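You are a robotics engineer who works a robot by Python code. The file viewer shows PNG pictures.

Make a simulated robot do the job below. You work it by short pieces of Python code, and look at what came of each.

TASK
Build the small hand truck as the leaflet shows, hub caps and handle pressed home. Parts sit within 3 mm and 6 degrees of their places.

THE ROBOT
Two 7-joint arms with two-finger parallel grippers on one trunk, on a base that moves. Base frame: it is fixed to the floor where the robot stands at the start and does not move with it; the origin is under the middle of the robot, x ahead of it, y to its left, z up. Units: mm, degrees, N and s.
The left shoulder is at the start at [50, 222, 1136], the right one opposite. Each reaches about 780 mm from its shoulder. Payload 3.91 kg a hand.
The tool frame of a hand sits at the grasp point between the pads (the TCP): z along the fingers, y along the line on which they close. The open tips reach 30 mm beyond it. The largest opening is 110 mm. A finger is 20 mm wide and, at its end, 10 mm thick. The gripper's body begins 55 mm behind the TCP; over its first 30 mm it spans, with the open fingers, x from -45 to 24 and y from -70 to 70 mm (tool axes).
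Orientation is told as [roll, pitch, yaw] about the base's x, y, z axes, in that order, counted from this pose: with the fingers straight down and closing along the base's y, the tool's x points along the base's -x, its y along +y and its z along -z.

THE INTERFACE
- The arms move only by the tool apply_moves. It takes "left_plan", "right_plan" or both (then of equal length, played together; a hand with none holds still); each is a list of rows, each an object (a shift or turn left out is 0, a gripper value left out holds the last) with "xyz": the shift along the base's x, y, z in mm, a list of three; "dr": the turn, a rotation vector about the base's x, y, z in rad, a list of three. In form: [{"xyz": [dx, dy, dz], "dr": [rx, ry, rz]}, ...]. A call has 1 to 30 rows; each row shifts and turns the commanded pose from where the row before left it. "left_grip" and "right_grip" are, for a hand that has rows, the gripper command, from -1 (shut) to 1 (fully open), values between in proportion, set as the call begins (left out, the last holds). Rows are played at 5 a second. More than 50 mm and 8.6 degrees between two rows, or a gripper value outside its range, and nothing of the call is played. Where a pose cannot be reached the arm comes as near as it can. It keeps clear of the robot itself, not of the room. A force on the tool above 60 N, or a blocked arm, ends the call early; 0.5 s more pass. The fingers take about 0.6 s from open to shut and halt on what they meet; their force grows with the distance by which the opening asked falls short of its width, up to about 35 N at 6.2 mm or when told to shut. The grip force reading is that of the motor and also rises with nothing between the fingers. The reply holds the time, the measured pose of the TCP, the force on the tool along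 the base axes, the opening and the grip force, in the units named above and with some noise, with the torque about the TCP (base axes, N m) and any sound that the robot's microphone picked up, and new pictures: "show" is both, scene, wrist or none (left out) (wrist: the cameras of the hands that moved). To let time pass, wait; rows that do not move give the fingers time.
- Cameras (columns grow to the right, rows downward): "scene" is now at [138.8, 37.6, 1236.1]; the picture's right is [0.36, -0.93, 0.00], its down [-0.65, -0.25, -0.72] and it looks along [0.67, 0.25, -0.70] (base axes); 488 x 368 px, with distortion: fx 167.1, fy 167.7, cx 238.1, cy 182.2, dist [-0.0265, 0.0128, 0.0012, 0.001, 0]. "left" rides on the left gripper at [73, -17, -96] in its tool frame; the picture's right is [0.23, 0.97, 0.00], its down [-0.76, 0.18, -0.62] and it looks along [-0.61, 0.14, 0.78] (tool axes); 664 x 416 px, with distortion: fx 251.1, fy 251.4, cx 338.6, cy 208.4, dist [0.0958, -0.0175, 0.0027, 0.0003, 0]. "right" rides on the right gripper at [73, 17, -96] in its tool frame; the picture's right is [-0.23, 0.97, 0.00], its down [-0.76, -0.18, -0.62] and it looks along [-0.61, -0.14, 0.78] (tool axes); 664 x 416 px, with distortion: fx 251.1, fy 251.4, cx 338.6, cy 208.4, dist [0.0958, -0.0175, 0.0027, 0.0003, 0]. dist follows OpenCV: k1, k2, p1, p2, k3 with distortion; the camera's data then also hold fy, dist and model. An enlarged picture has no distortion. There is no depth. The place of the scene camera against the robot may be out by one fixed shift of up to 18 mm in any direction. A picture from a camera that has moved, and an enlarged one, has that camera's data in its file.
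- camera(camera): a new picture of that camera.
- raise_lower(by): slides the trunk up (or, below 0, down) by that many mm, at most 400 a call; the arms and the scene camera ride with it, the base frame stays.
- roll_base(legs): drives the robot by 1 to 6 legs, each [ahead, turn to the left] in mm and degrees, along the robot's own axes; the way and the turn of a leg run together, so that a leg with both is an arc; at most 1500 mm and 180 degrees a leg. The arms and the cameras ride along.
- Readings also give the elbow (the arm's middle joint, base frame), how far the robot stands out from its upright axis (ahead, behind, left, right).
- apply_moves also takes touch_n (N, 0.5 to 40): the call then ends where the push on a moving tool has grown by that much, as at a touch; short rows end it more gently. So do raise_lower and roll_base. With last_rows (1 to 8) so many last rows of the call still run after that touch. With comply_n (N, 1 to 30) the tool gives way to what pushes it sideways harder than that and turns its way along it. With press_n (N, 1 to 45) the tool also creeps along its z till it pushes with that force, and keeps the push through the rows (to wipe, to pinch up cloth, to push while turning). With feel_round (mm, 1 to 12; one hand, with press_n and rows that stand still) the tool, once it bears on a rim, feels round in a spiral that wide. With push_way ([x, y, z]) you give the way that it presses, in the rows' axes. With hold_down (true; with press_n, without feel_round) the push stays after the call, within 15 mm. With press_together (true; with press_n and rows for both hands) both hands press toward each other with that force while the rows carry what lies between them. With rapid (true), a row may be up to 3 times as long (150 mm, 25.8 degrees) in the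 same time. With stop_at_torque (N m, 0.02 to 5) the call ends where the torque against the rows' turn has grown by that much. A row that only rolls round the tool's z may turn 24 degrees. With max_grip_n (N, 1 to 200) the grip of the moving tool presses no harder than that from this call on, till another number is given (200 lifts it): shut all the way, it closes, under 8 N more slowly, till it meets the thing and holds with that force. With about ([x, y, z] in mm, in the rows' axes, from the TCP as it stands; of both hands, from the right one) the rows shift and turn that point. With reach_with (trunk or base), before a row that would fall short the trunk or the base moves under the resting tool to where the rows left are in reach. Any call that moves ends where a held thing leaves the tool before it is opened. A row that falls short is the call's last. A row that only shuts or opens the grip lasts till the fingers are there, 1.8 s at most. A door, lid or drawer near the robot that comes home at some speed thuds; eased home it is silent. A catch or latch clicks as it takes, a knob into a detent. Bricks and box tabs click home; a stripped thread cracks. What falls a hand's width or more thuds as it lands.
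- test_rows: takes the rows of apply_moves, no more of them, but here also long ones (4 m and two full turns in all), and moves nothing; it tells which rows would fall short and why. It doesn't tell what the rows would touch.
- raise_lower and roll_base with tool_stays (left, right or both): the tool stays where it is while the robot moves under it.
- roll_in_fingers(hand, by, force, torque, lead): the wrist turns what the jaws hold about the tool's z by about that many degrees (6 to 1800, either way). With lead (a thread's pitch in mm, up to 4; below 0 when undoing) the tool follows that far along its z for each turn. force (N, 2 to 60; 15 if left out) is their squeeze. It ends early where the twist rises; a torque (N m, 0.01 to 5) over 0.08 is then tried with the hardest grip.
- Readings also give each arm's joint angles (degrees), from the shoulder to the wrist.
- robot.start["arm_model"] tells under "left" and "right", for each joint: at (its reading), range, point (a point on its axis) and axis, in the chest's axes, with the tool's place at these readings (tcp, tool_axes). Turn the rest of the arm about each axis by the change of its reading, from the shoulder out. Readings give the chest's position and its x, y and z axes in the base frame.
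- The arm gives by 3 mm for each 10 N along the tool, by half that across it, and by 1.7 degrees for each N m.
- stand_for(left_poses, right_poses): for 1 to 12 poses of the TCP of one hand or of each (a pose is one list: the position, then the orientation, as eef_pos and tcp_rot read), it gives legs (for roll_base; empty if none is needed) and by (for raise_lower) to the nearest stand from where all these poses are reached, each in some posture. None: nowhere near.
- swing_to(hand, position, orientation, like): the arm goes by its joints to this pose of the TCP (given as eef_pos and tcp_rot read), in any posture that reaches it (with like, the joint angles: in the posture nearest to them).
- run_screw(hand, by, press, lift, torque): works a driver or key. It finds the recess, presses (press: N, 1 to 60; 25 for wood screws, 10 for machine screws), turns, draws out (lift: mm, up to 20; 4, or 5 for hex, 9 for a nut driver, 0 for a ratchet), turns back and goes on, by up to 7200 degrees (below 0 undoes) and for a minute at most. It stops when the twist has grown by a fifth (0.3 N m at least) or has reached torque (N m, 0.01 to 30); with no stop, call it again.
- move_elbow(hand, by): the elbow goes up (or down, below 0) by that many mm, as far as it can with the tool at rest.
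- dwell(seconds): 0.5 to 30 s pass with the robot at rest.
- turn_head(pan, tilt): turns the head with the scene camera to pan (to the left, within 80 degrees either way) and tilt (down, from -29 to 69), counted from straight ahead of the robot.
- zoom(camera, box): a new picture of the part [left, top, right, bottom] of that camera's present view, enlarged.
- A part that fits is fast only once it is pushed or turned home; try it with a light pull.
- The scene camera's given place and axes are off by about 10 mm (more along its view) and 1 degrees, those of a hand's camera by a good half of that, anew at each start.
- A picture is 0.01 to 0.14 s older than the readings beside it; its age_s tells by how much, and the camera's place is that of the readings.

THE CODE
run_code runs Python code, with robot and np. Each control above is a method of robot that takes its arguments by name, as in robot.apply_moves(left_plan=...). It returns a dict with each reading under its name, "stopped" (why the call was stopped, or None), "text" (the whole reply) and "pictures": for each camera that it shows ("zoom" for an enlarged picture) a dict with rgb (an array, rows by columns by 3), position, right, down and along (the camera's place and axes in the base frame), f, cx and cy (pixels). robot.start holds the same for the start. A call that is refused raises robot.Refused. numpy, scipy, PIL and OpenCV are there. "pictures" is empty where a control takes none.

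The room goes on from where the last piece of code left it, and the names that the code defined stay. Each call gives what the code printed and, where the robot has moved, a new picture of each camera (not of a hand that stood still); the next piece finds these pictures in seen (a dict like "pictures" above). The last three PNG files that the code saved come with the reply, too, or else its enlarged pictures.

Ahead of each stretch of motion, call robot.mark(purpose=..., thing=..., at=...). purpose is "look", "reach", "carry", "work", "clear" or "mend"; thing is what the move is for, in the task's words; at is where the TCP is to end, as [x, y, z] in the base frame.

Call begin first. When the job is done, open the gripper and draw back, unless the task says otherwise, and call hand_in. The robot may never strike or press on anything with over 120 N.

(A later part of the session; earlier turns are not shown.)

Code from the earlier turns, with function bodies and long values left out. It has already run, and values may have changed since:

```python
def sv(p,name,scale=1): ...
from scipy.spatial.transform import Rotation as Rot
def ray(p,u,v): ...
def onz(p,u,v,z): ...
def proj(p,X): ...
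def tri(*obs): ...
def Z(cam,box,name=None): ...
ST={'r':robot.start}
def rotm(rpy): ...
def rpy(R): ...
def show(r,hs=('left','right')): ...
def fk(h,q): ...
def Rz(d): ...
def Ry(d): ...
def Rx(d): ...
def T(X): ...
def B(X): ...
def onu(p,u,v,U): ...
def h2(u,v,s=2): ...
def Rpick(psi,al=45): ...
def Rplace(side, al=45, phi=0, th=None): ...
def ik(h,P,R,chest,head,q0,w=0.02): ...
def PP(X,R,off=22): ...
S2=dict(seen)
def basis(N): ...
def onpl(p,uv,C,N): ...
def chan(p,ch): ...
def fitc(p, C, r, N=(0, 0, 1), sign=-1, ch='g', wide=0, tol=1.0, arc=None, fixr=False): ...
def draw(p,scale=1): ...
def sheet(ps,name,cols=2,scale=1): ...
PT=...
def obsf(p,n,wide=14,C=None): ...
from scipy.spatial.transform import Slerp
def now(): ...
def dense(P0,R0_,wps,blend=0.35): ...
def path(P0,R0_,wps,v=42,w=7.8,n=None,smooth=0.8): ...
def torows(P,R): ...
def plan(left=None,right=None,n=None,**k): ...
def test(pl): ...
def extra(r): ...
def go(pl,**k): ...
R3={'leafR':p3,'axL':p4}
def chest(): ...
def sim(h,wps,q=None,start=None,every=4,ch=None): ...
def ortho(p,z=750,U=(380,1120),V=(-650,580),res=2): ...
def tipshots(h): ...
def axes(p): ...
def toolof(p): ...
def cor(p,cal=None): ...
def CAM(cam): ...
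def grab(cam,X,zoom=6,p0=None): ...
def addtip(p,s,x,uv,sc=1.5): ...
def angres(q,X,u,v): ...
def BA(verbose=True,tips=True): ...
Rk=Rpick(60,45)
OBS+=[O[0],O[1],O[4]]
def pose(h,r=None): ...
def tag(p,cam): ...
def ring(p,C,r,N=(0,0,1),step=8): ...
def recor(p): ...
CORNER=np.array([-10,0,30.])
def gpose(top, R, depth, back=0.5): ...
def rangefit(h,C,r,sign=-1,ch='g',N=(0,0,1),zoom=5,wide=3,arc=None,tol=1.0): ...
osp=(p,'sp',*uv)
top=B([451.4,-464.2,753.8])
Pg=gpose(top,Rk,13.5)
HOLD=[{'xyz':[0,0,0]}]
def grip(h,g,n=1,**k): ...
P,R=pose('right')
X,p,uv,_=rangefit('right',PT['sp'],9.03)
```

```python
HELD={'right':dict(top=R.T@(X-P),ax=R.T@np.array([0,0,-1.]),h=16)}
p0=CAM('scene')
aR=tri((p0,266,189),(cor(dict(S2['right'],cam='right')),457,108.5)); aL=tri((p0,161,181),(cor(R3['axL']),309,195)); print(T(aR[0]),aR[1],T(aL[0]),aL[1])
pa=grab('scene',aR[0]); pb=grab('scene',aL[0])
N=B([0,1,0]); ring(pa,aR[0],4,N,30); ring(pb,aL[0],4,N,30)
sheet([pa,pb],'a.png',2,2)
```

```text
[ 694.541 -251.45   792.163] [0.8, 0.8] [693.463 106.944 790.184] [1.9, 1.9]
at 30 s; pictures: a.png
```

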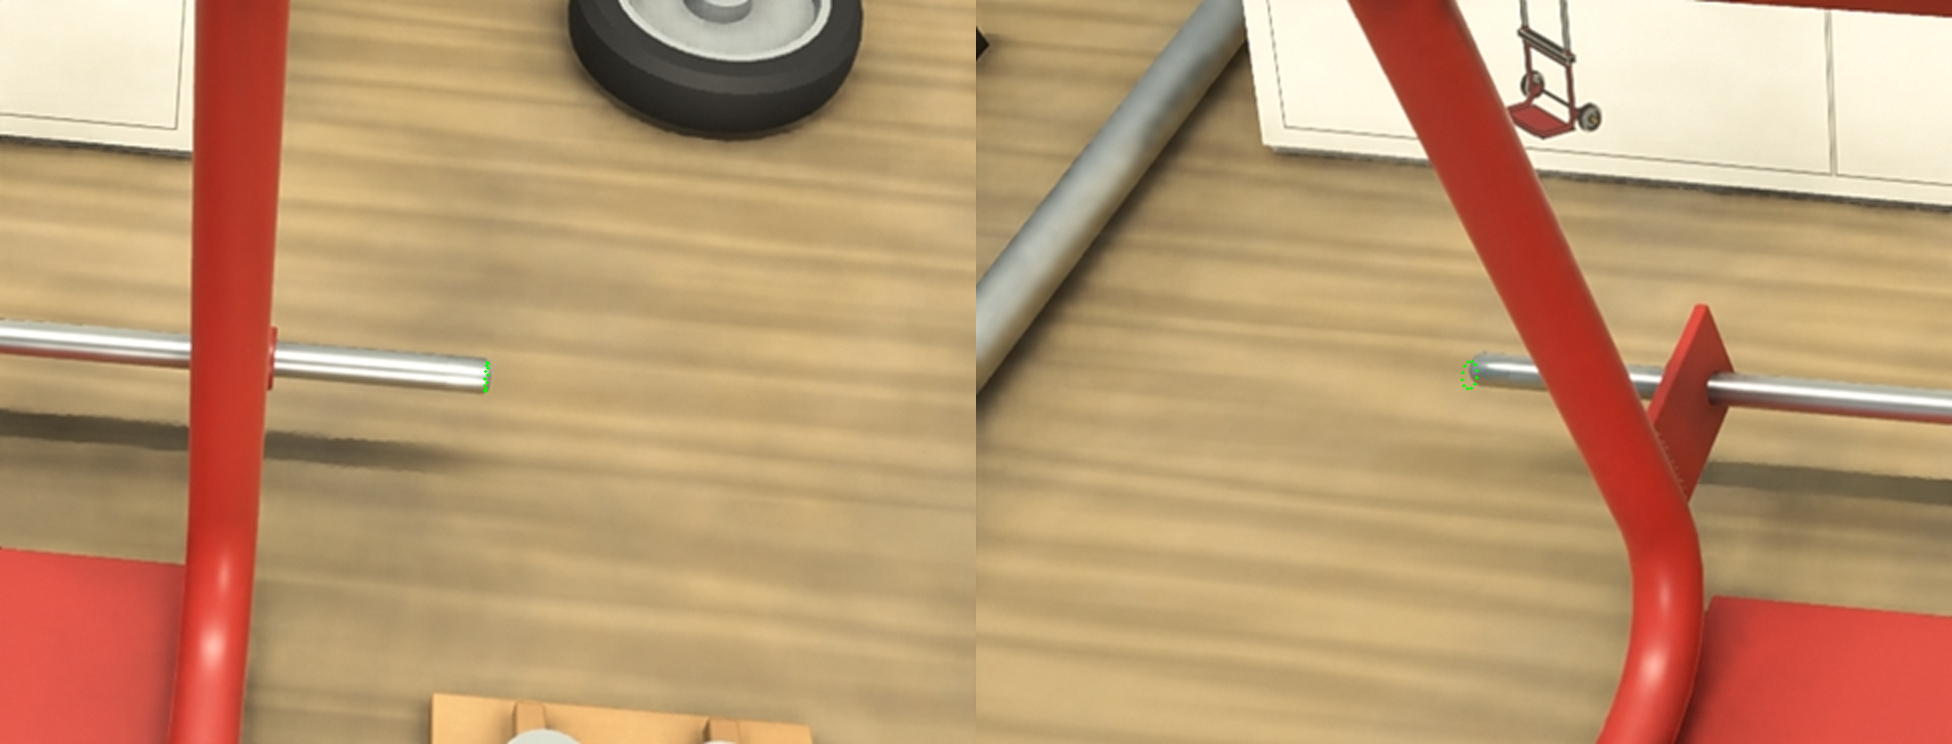

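```python
AX={-1:B([694.5,-251.5,791]),1:B([694.5,104,791])}
def axdir(side): d=AX[-side]-AX[side]; d[2]=0; return d/np.linalg.norm(d)
def placeR(h,side,phi=0):
    d=axdir(side); a=HELD[h]['ax']/np.linalg.norm(HELD[h]['ax'])
    th=np.degrees(np.arctan2(d[1],d[0]))+90*side
    R=Rplace(side,45,phi,th); c=np.cross(R@a,d)
    return Rot.from_rotvec(c/max(np.linalg.norm(c),1e-9)*np.arcsin(np.linalg.norm(c))).as_matrix()@R
def placeP(h,side,gap,R):
    H=HELD[h]; return AX[side]-axdir(side)*gap-R@(H['top']+H['ax']*H['h'])
Rl=placeR('right',-1); Pl=placeP('right',-1,55,Rl)
P,R=pose('right')
def mixR(Ra,Rb,t): return Slerp([0,1],Rot.from_matrix([Ra,Rb]))(t).as_matrix()
w=[(P+B([25,0,60]),mixR(R,Rl,.06)),(B([590,-420,865]),mixR(R,Rl,.55)),(Pl,Rl)]
sim('right',w); pl=plan(right=w); test(pl)
robot.mark(purpose='carry',thing='spacer',at=list(placeP('right',-1,-57,Rl).round()))
r=go(pl)
P,R=pose('right'); print('err cam',T(P-Pl),'err read',T(np.array(r['right_eef_pos'])-Pl),rpy(R),rpy(Rl))
p=grab('right',AX[-1],5); ring(p,AX[-1],4.5,N,20); ring(p,P+R@HELD['right']['top'],9,N,20)
p2=grab('scene',AX[-1]-N*30,5); ring(p2,AX[-1],4.5,N,20); ring(p2,P+R@HELD['right']['top'],9,N,20); ring(p2,P+R@HELD['right']['top']+16*N,9,N,20)
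sheet([p,p2],'a.png',2,1.5)
```

```text
4 [  62.   87. -100.  133.  -97.   26.   -7.] e0 elbow [ 245. -749. 1113.] wrist [ 434. -577.  980.] tcp [ 493. -468.  836.]
8 [ 67.  76. -95. 127. -94.  39.  31.] e0 elbow [ 304. -743. 1095.] wrist [ 497. -549. 1003.] tcp [ 541. -444.  850.]
12 [ 72.  64. -92. 117. -84.  48.  59.] e0 elbow [ 362. -724. 1085.] wrist [ 562. -527. 1018.] tcp [ 588. -421.  863.]
16 [ 71.  51. -92. 101. -75.  49.  81.] e0 elbow [ 417. -690. 1065.] wrist [ 623. -502.  991.] tcp [ 633. -386.  840.]
20 [ 68.  39. -91.  84. -64.  50.  99.] e0 elbow [ 458. -646. 1041.] wrist [ 677. -479.  954.] tcp [ 678. -351.  814.]
22 [ 67.  34. -91.  76. -60.  51. 106.] e0 elbow [ 470. -627. 1032.] wrist [ 695. -471.  940.] tcp [ 694. -338.  805.]
rows {'right_plan': 22}
every row is in reach
t 34.8 stopped: None
  right [762.3, -113.8, 806.1] [0.1, -45.1, 107.1] F [0.3, 0.7, -0.3] T [-0.01, -0.03, 0.0] w 16.6 gf 34.8 q [69.3, 33.7, -94.7, 76.0, -56.6, 49.0, 104.0]
err cam [-0.413  1.606  1.376] err read [-0.412  2.379  1.576] [  0.266 -45.105 107.116] [  0.    -44.7   107.435]
at 35 s; pictures: scene, right, a.png
```

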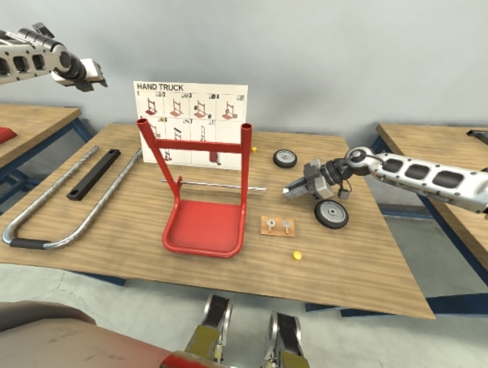

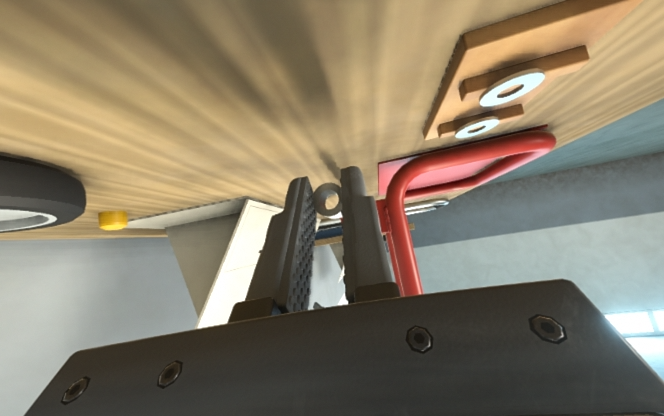

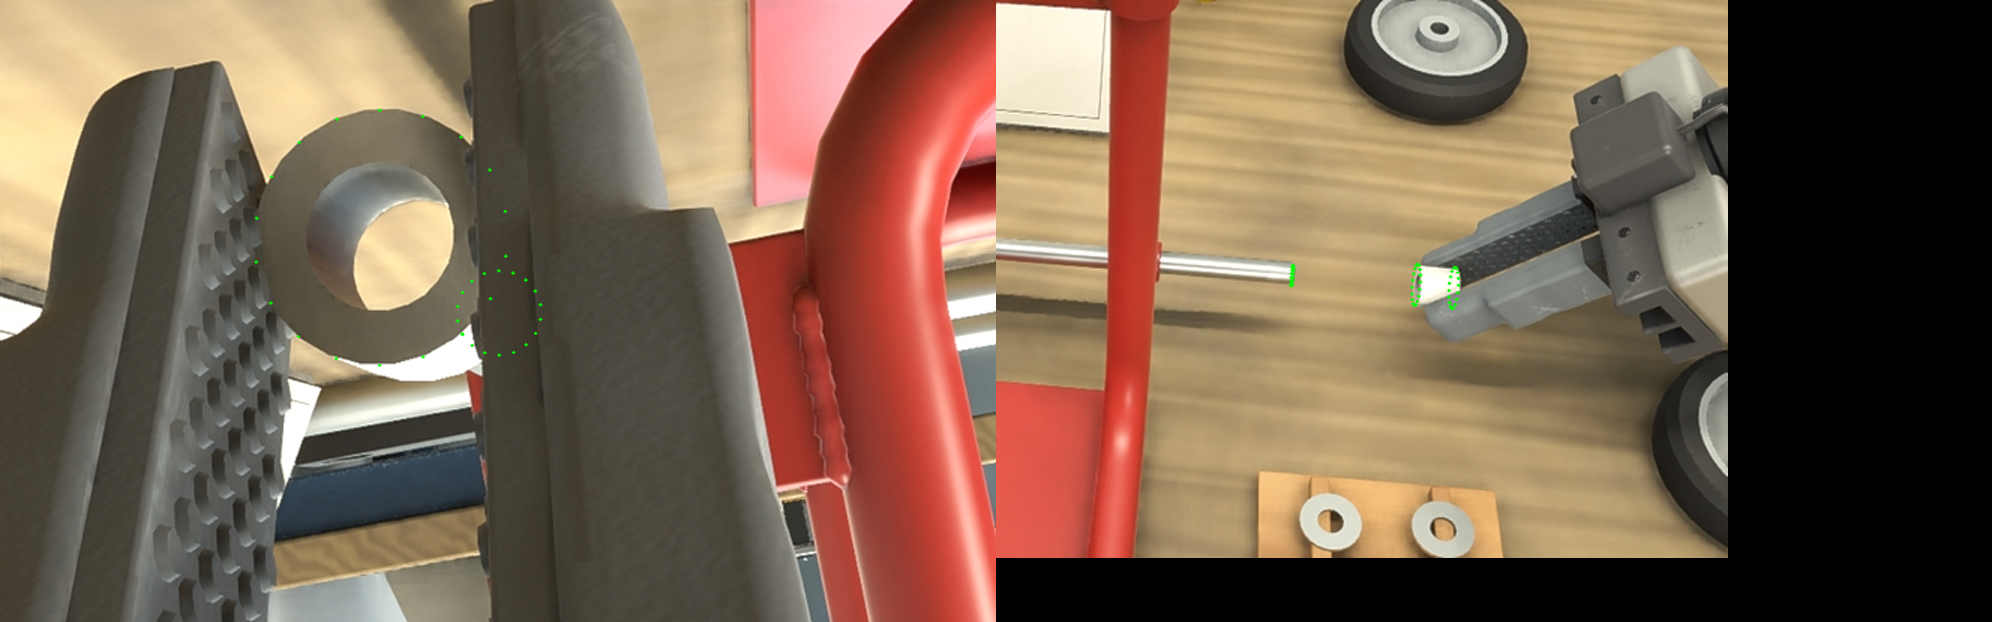

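```python
def pose(h,r=None):
    r=r or ST['r']; return np.array(r[h+'_eef_pos'],float),rotm(r[h+'_tcp_rot'])
def tag(p,cam):
    p['cam']=cam; p['hd']=ST['r']['robot x, y, heading'][2]; p['t']=ST['r']['time']
    if cam!='scene':
        p['w']=ST['r'][cam+'_grip_width']; P,R=toolof(p); p['position']=np.array(p['position'])+pose(cam)[0]-P
    return cor(p)
READS={'right':[(370.7,-158.8,1136.1),(675.9,-233.2,1135.7),(951.3,-66.0,1018.8),(567.4,-322.0,846.4),(564.0,-323.6,784.9)],'left':[(298.7,167.6,1115.2),(297.9,395.8,1100.5),(497.5,297.6,1099.8),(661.5,562.8,1029.7),(763.8,615.4,1019.3)]}
def patch(p):
    if p['cam']=='scene': return p
    P,R=toolof(p); A=np.array(READS[p['cam']]); k=np.linalg.norm(A-P,axis=1).argmin()
    if np.linalg.norm(A[k]-P)<6:
        q=p.get('raw',p); q['position']=np.array(q['position'])+A[k]-P
    return p
p0=CAM('right'); ps=[];O=[]
for n in ('wa1','wa2'):
    p=grab('right',PT[n],p0=p0); O.append(obsf(p,n,6)); ps.append(p)
p=grab('right',B([950,-208,750]),p0=p0); ps.append(p); pcap=p
p0=CAM('scene')
for n in ('wa1','wa2','cap1','w2'):
    p=grab('scene',PT[n],p0=p0); O.append(obsf(p,n,4)); ps.append(p)
sheet(ps,'a.png',3)
OBS+=O
for o in OBS: patch(o[0])
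BA(1,False); BA(1)
```

```text
right wa1 [ 593.468 -264.533  755.75 ] 13.01 [348.841 224.736] (0.053, 90)
right wa2 [ 594.9   -311.143  755.595] 13.01 [349.844 234.588] (0.049, 90)
scene wa1 [ 596.614 -271.983  755.75 ] 12.5 [245.895 185.828] (0.052, 90)
scene wa2 [ 598.214 -317.283  755.595] 12.51 [242.532 185.849] (0.052, 90)
scene cap1 [ 510.517 -342.282  752.315] 10.52 [244.964 184.842] (0.055, 86)
scene w2 [ 896.818 -334.5    764.99 ] 4.96 [242.549 187.787] (0.14, 88)
  res right 27.5 sp [-0.79 -0.32 -0.01]
  res right 28.4 sp [0.77 0.37 0.04]
cost 19.5 156 g [0. 0. 0.]
left [ 0. -0. -0.  0.  0.  0.]
right [ 4.32 -5.55  2.82  0.34  0.33  0.5 ]
scene [-6.   -0.24 -1.57  0.04 -0.65 -0.24 -7.45  9.94  0.69]
cap1 [ 510.1 -343.4  757.2]; cap2 [ 945.4 -208.   765.4]; sp [ 450.7 -466.2  756.8]; w1 [ 650.4 -463.7  770.4]; w2 [ 894.4 -335.1  772.1]; wa1 [ 596.4 -273.3  759.6]; wa2 [ 597.8 -318.7  759.5]; 
  res right 27.5 sp [-0.84 -0.29 -0.  ]
  res right 28.4 sp [0.81 0.33 0.03]
cost 28.1 186 g [-0.272  0.621 -0.161]
left [ 0.76  3.26  9.37 -0.16 -0.02 -0.04]
right [ 4.25 -7.34  6.08  0.31  0.49  0.64]
scene [-5.77  0.13 -1.6   0.05 -0.68 -0.24 -5.98 11.01 -1.77]
cap1 [ 511.5 -342.5  754.4]; cap2 [ 947.4 -208.7  765.5]; sp [ 451.9 -464.8  754.8]; w1 [ 651.6 -462.6  767.7]; w2 [ 896.5 -334.1  768.9]; wa1 [ 597.  -272.4  758.5]; wa2 [ 598.5 -317.5  758.4];
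at 35 s; pictures: a.png
```

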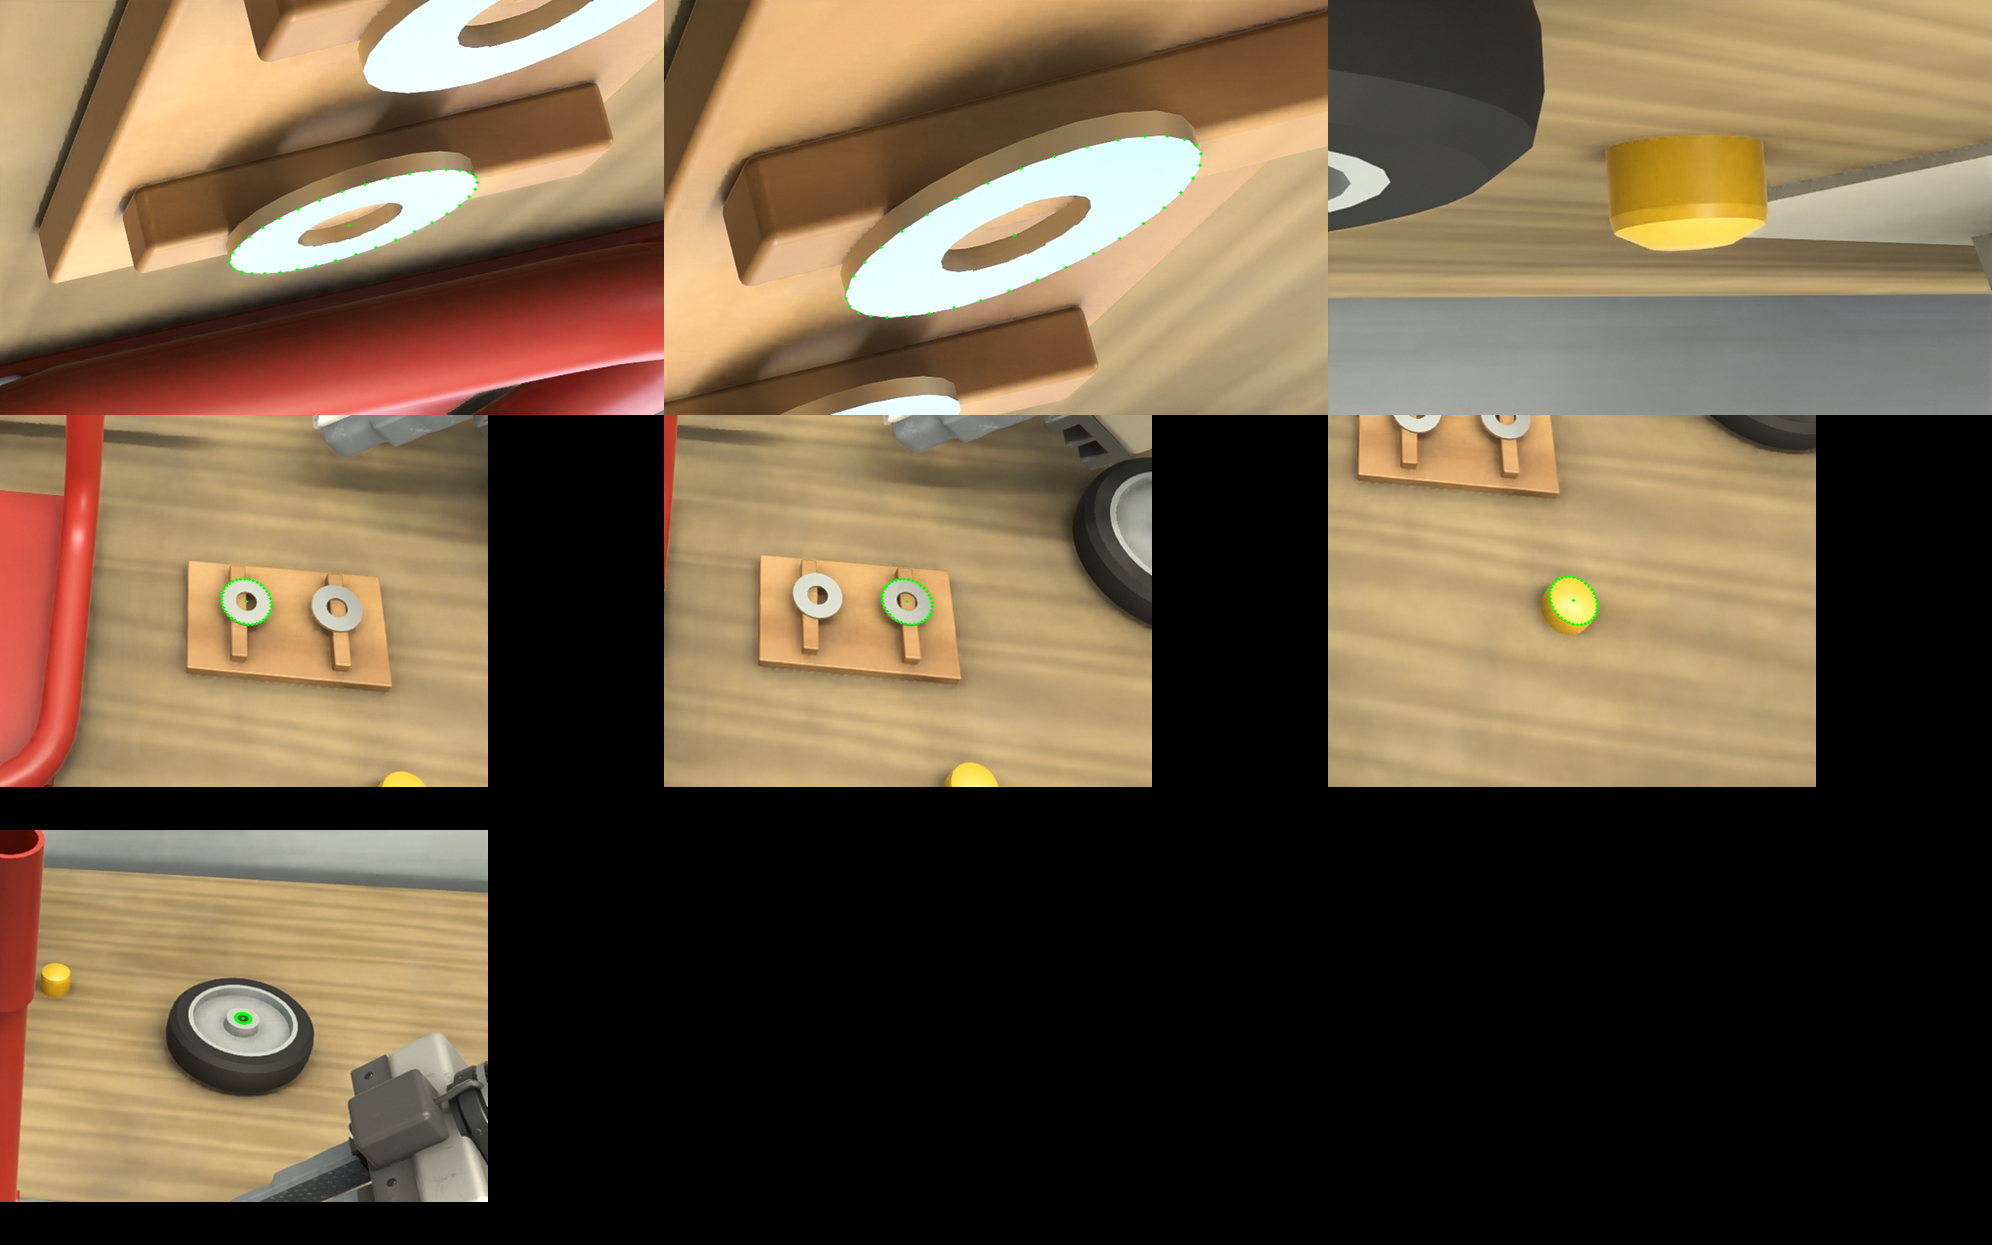

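```python
pa=recor(pa); pb=recor(pb)
s2r=cor(patch(dict(S2['right'],cam='right')))
aR=tri((pa,*h2(489,376)),(s2r,457,108.5)); aL=tri((pb,*h2(502,370)),(cor(patch(R3['axL'])),309,195)); print(T(aR[0]),aR[1],T(aL[0]),aL[1])
# bracket edges in the present wrist view
pbk=grab('right',B([660,-175,793]),4)
for U,zz in ((645,778),(645,808)): pbk.setdefault('ov',[]).append(proj(pbk,B([U,-176,zz])))
sheet([pbk],'a.png',1,1.5)
print(T(onz(pa,*h2(489,376),793)),T(onz(pb,*h2(502,370),793)))
```

```text
[ 694.717 -252.636  795.828] [0.4, 0.4] [694.891 102.784 794.296] [0.3, 0.3]
[ 696.497 -253.179  793.   ] [695.677 103.41  793.   ]
at 35 s; pictures: a.png
```

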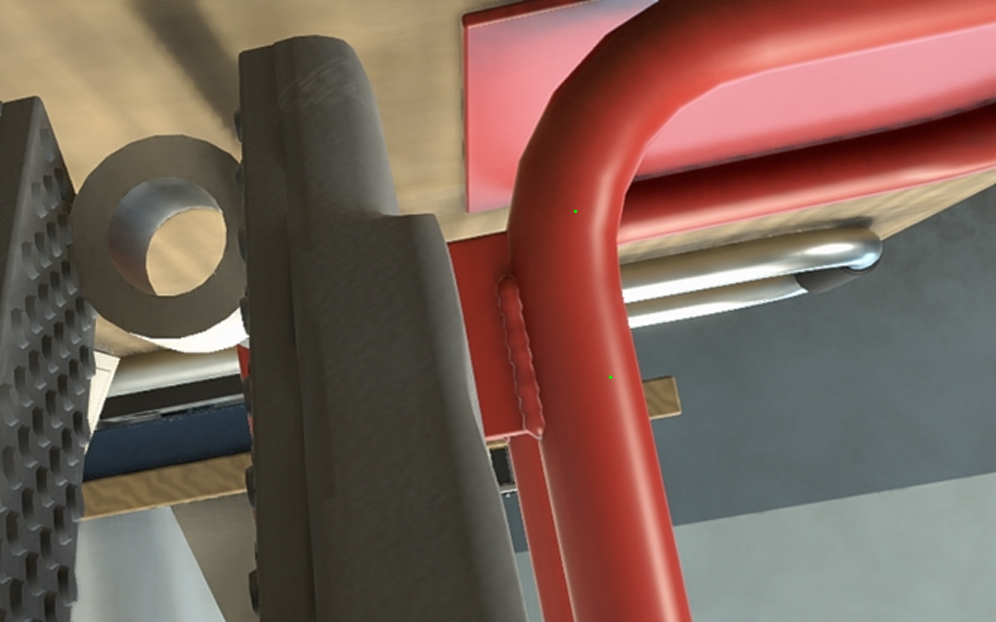

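```python
AX={-1:B([695.5,-252.8,794.5]),1:B([694.9,102.8,794.5])}
P,R=pose('right'); N=axdir(-1)
X,p,uv,_=rangefit('right',P+R@HELD['right']['top'],5.21,sign=-1,N=N,wide=1,arc=range(0,360,4)); print(R.T@(X-P),HELD['right'])
Rl=placeR('right',-1); Pl=placeP('right',-1,4,Rl)
r=go(plan(right=[(Pl,Rl)],v=20))
def look(h,side,rr=9,zoom=6,name='a.png'):
    P,R=pose(h); H=HELD[h]; N=axdir(side); t=P+R@H['top']; f=t+R@H['ax']*H['h']; print('front-tip',T(f-AX[side]).round(2),'axis',T(R@H['ax']))
    p=grab(h,f,zoom); p2=grab('scene',f,6)
    for q in (p,p2): ring(q,AX[side],4.5,N,30); ring(q,f,rr,N,15); ring(q,t,rr,N,15)
    ring(p,f,5.2,N,10)
    sheet([p,p2],name,2,1.5); return p,p2
p,p2=look('right',-1)
sv(p2['rgb'][110:260,130:330],'b.png',5)
```

```text
fit [ 694.08 -320.03  792.65] r 5.247 (0.004, 43) -> by size [ 693.93 -320.92  792.81]
[-0.761  0.056 19.593] {'top': array([-1.305, -0.151, 20.318]), 'ax': array([-0.711, -0.002,  0.703]), 'h': 16}
t 35.9 stopped: None
  right [748.9, -69.6, 808.1] [0.0, -44.5, 107.9] F [0.1, -0.8, 0.1] T [0.02, -0.01, 0.01] w 16.6 gf 34.7 q [70.6, 27.7, -96.7, 75.7, -59.2, 45.7, 109.8]
front-tip [-1.31 -5.18 -0.03] axis [-0.008  1.    -0.003]
at 36 s; pictures: scene, right, a.png, b.png
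```

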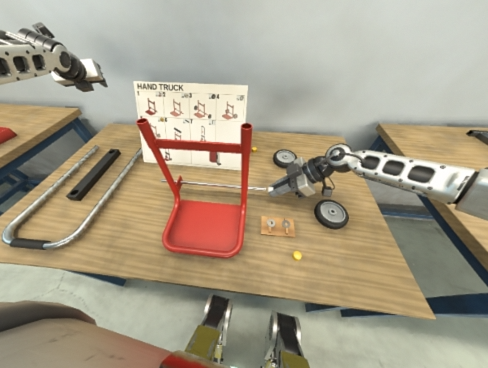

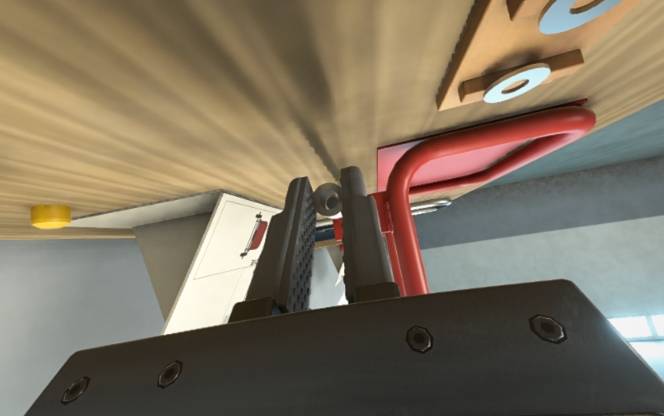

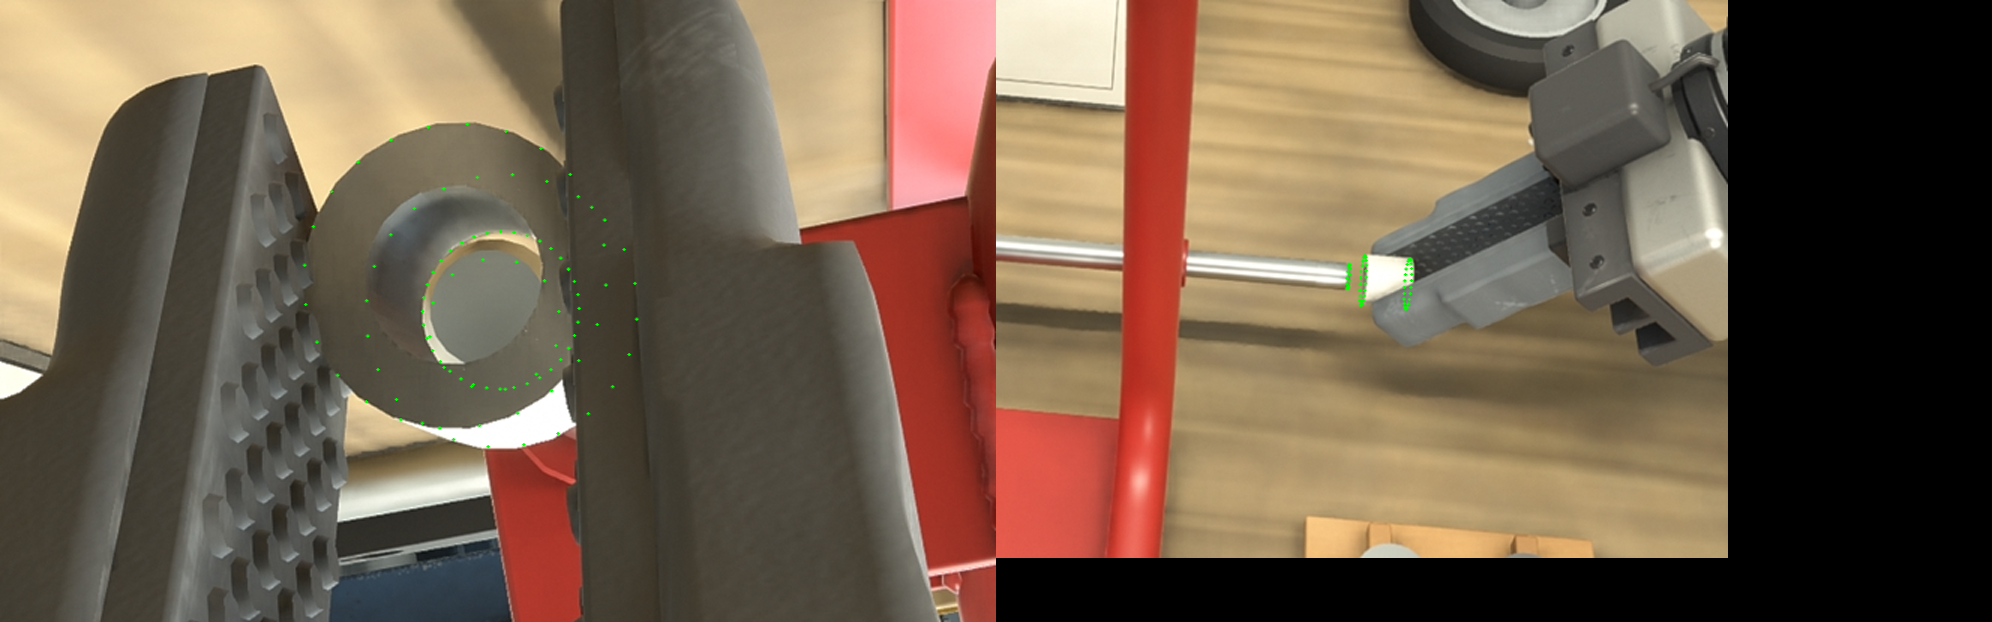

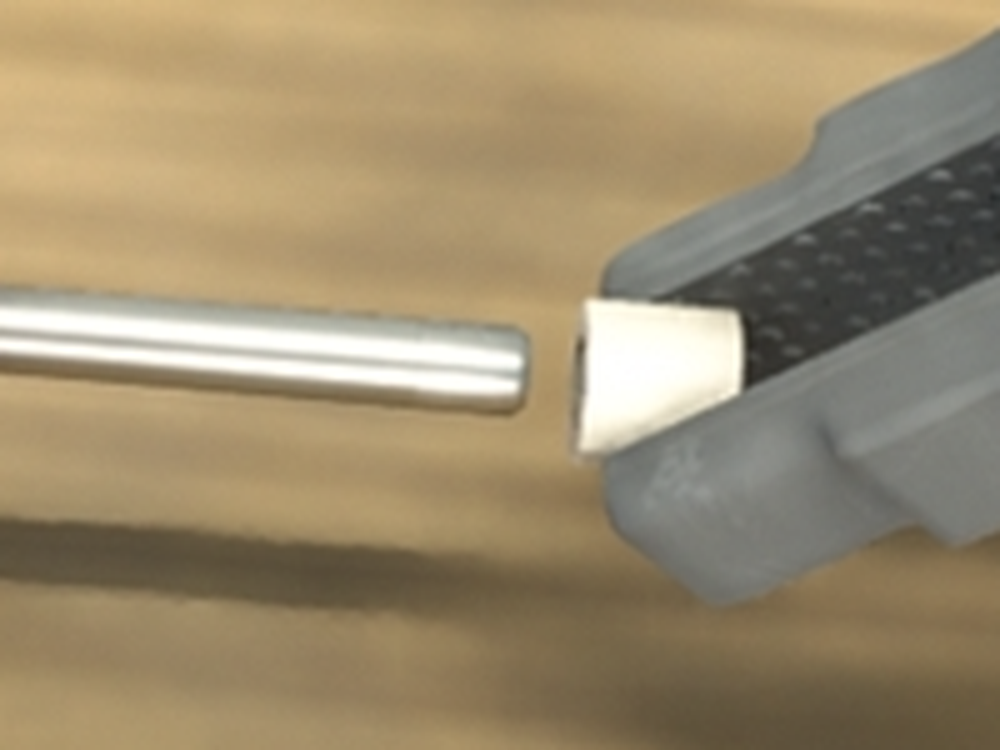

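```python
P,R=pose('right'); H=HELD['right']; f=P+R@(H['top']+H['ax']*16)
q=recor(p)
Ca,ra,_,qq=fitc(q,AX[-1]+[0,0,-.5],4.5,N=N,sign=1,ch='R',arc=range(-25,120,3),tol=.6); print(T(Ca),ra,qq)
Cf,rf,_,qq=fitc(q,f,5.2,N=N,sign=-1,ch='R',arc=range(-25,120,3),tol=.4); print(T(Cf),rf,qq)
Ct,rt,_,qq=fitc(q,P+R@H['top'],9.03,N=N,sign=1,ch='R',arc=list(range(30,130,3))+list(range(225,310,3)),tol=.5); print(T(Ct),rt,qq)
sheet([q],'a.png',1,1.5)
```

```text
[ 695.736 -252.8    793.32 ] 4.0028158763768 (0.005, 33)
[ 694.198 -257.983  794.541] 5.206937712568914 (0.021, 41)
[ 694.301 -273.983  794.488] 9.017373818197315 (0.025, 57)
at 36 s; pictures: a.png
```

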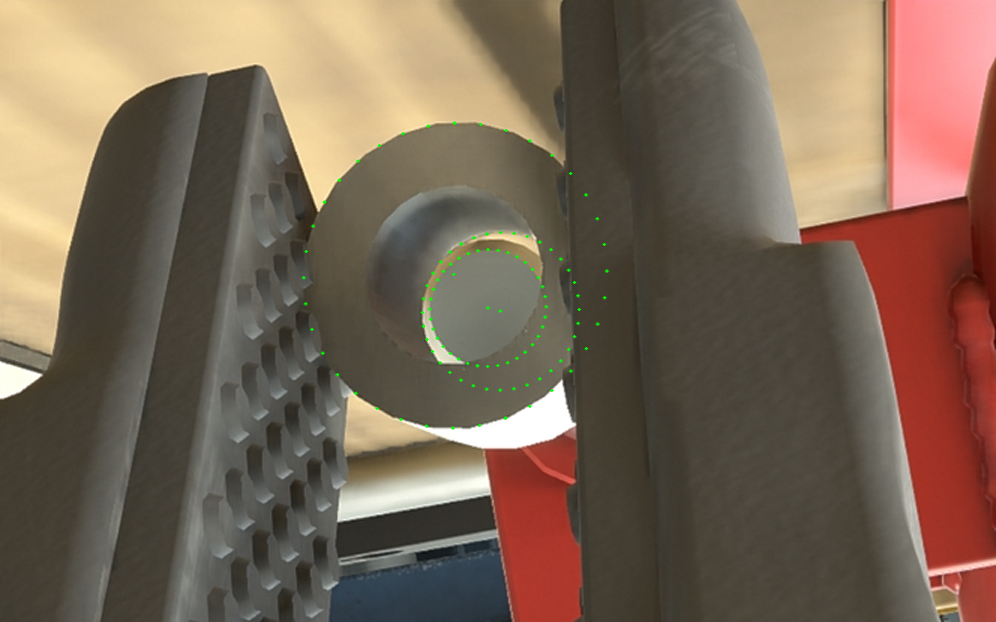

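```python
AX[-1]=B([695.7,-252.8,793.3]); AX[1][2]=793.3
def step(h,d,n=1,dr=None,**k):
    d=B(d)/n; row={'xyz':[float(x) for x in d]}
    if dr is not None: row['dr']=[float(x) for x in np.array(dr)/n]
    return go({h+'_plan':[row]*n},**k)
r=step('right',[1.55,3.2,-1.2],2)
def bore(h,side,guess=None,arc=range(-25,120,3)):
    P,R=pose(h); H=HELD[h]; N=axdir(side); f=P+R@(H['top']+H['ax']*H['h']); q=grab(h,f,6)
    Ca,ra,_,qq=fitc(q,AX[side] if guess is None else guess,4.0,N=N,sign=1,ch='R',arc=arc,tol=.6,wide=1.2,fixr=True); print('tip',T(Ca).round(2),qq,'tip-front',T(Ca-f).round(2))
    ring(q,f,5.2,N,30); p2=grab('scene',f,6); ring(p2,AX[side],5,N,30); ring(p2,f,9,N,30); sheet([q,p2],'a.png',2,1.5); return Ca-f
d=bore('right',-1)
```

```text
t 36.6 stopped: None
  right [750.7, -65.5, 805.3] [0.0, -44.7, 107.8] F [-0.7, -0.5, 0.0] T [0.01, -0.01, 0.02] w 16.6 gf 34.7 q [70.4, 26.8, -96.5, 74.6, -59.0, 45.9, 109.4]
tip [ 696.09 -252.8   791.57] (0.061, 47) tip-front [-1.09  1.76 -0.21]
at 37 s; pictures: scene, right, a.png
```

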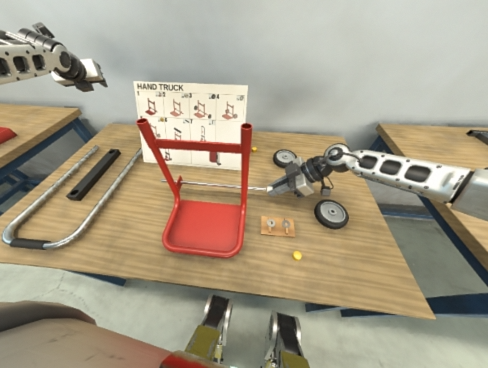

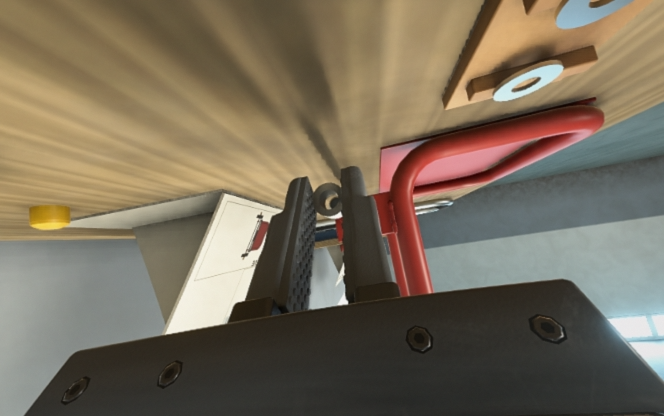

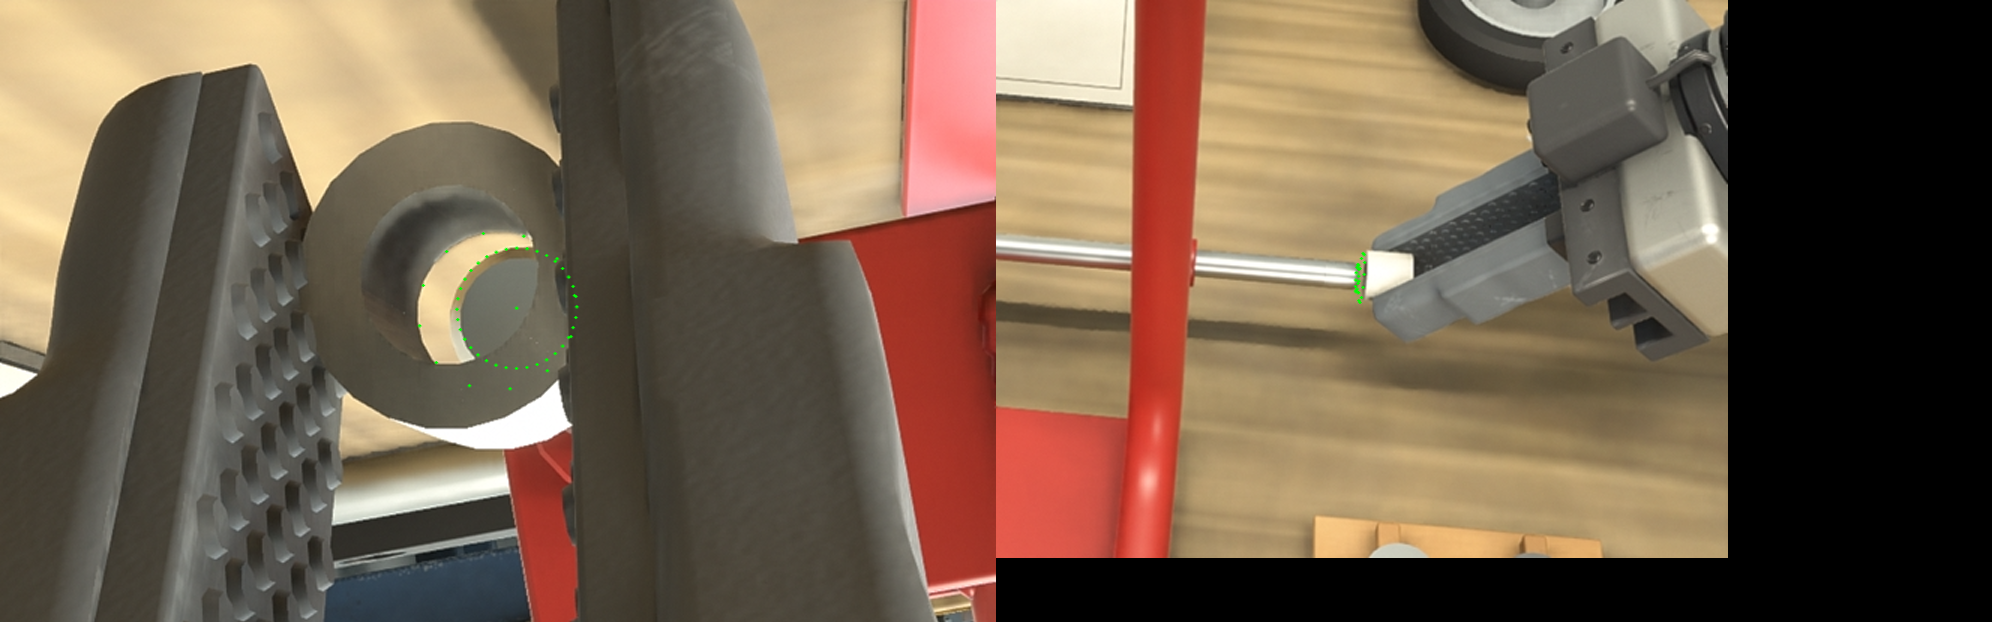

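```python
def step(h,d,n=1,dr=None,hold=0,**k):
    P0=pose(h)[0]; row={'xyz':[float(x) for x in B(d)/n]}
    if dr is not None: row['dr']=[float(x) for x in np.array(dr)/n]
    r=go({h+'_plan':[row]*n+HOLD*hold},**k); print('  moved',T(pose(h)[0]-P0).round(1),'F',T(r[h+'_force']).round(1)); return r
r=step('right',[-1.2,1.0,0.4],2,hold=1)
d=bore('right',-1)
```

```text
t 37.3 stopped: None
  right [749.2, -65.5, 805.7] [0.0, -44.6, 107.8] F [0.0, 0.2, 0.0] T [0.01, -0.01, 0.0] w 16.6 gf 35.2 q [70.5, 27.0, -96.6, 75.1, -59.2, 45.6, 109.9]
  moved [-1.4  0.4  0.4] F [0.1 0.2 0. ]
tip [ 695.81 -252.8   791.57] (0.006, 16) tip-front [ 0.06  1.33 -0.55]
at 37 s; pictures: scene, a.png
```

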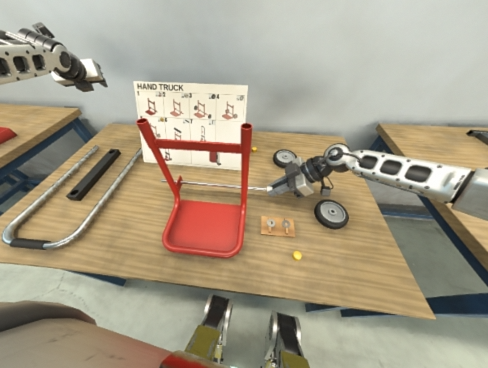

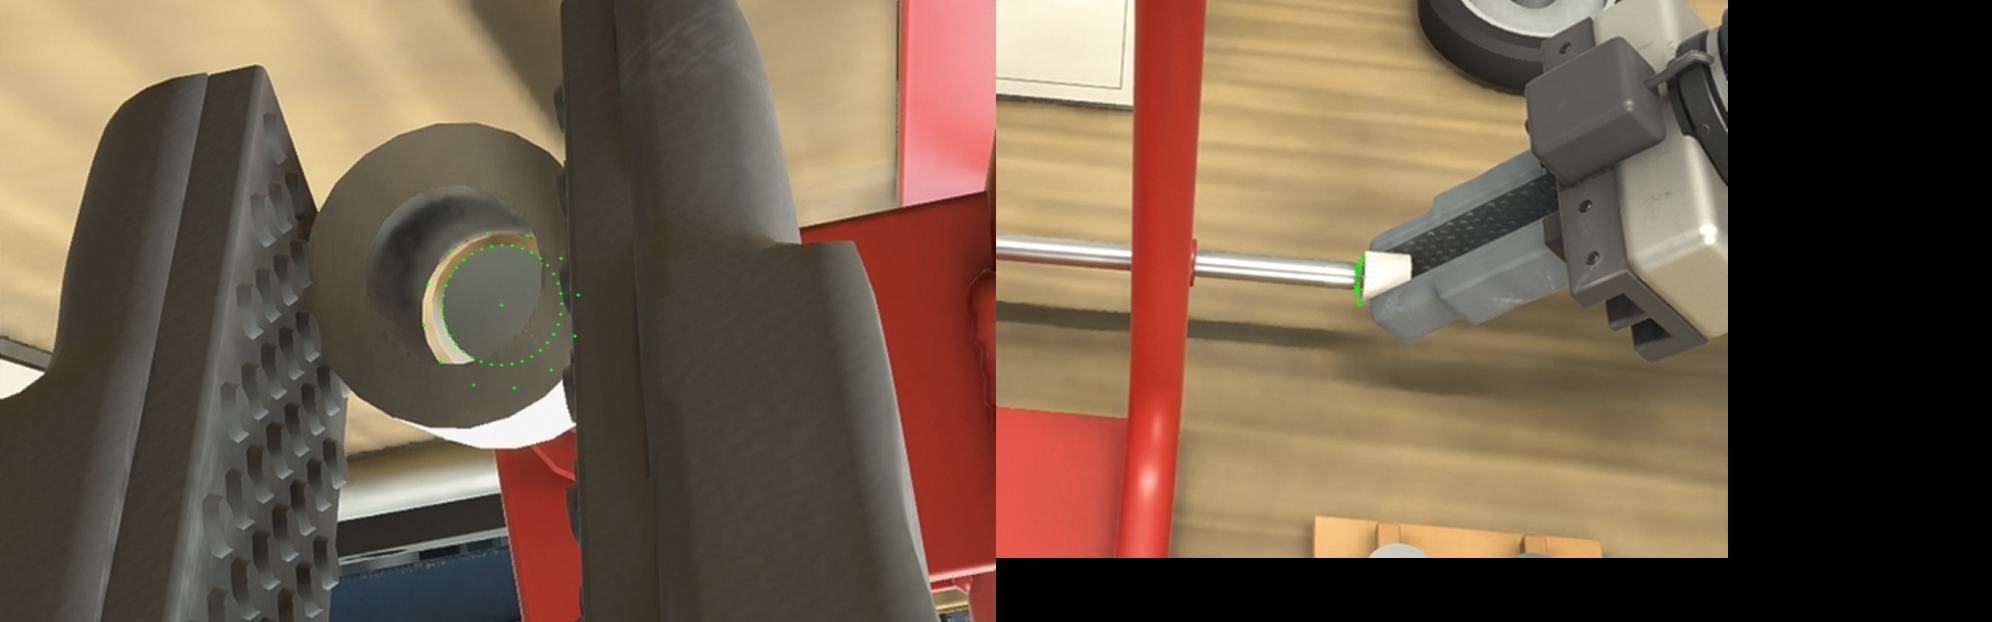

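```python
r=step('right',[0,20,-0.1],8,touch_n=4)
p,p2=look('right',-1)
```

```text
>> stopped in row 4 (right hand): the force on the tool changed by as much as was asked; the commanded pose now lies on the row's line, as far along as the tool got
t 38.6 stopped: stopped in row 4 (right hand): the force on the tool changed by as much as was asked; the commanded pose now lies on the row's line, as far along as the tool got
  right [748.0, -60.2, 807.4] [0.1, -44.4, 107.7] F [-0.2, 1.6, -2.1] T [-0.06, -0.03, -0.01] w 16.6 gf 35.2 q [70.8, 26.2, -97.0, 75.0, -59.6, 45.3, 110.8]
  moved [0.4 5.4 1.7] F [ 0.3  1.6 -2.1]
front-tip [0.48 4.04 0.41] axis [-0.006  1.    -0.005]
at 39 s; pictures: scene, right, a.png
```

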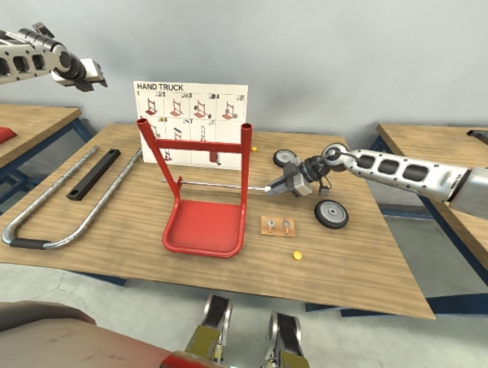

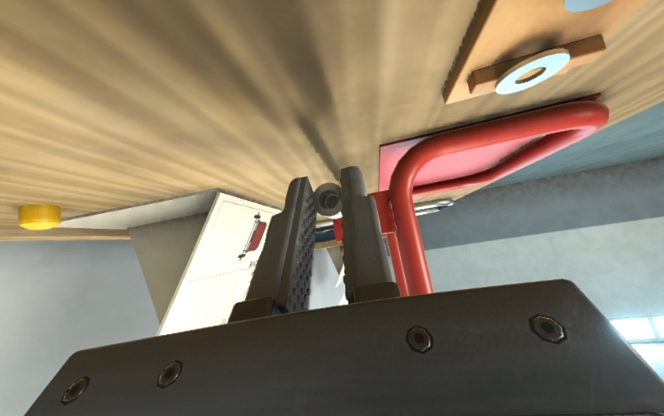

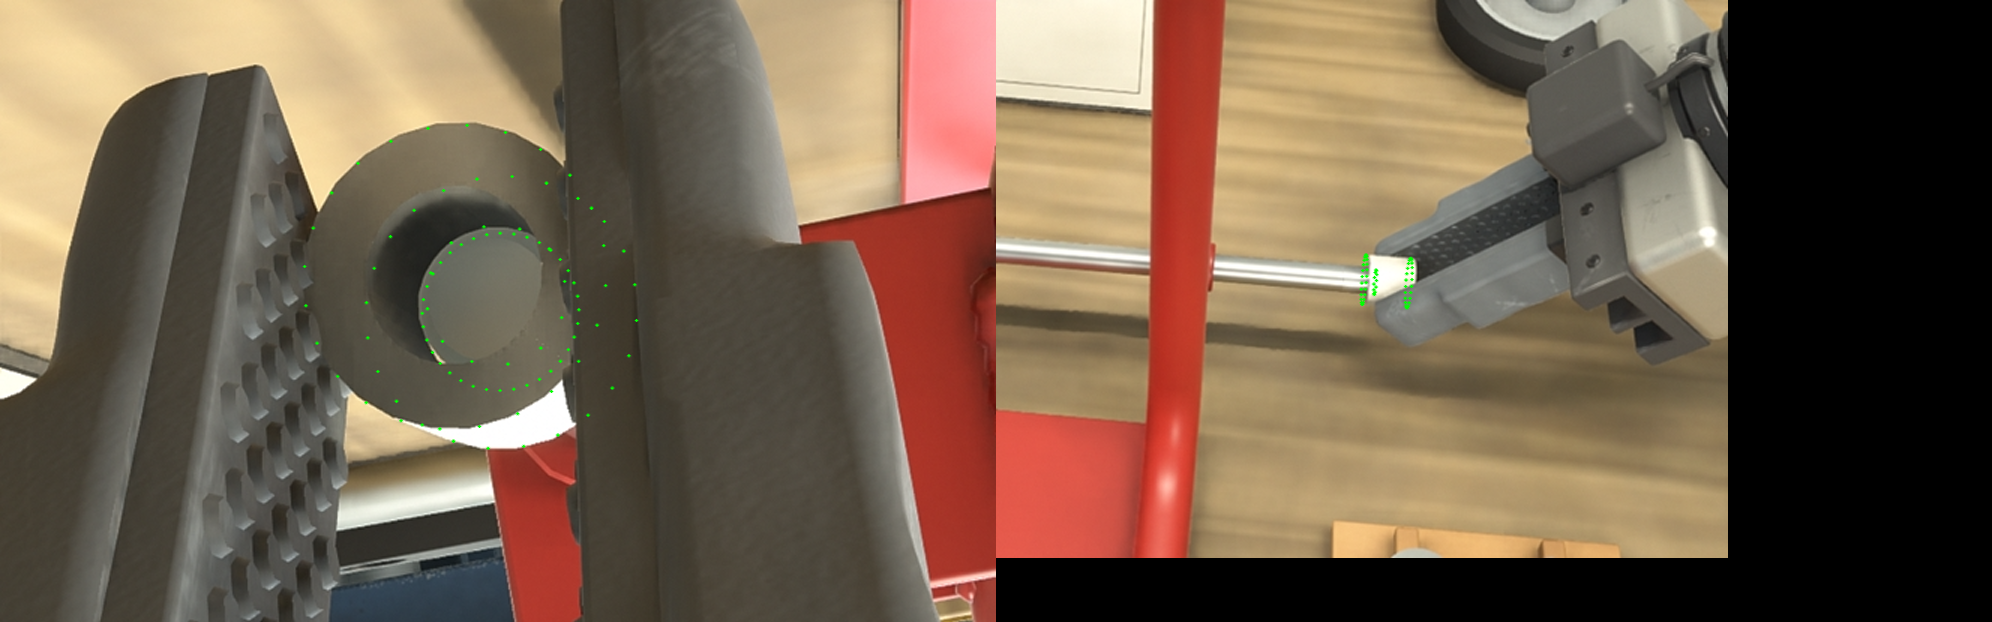

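```python
r=step('right',[0,26,-1.2],8,comply_n=1.5,touch_n=7)
p,p2=look('right',-1)
```

```text
t 40.7 stopped: None
  right [740.1, -35.3, 806.0] [0.0, -44.4, 107.7] F [-0.6, 0.8, -0.1] T [-0.01, -0.05, -0.01] w 16.6 gf 34.9 q [71.1, 22.7, -97.9, 74.1, -60.7, 43.6, 113.6]
  moved [-0.1 26.1 -1.4] F [-0.3  0.9 -0.1]
front-tip [ 0.39 30.16 -0.99] axis [-0.005  1.    -0.005]
at 41 s; pictures: scene, right, a.png
```

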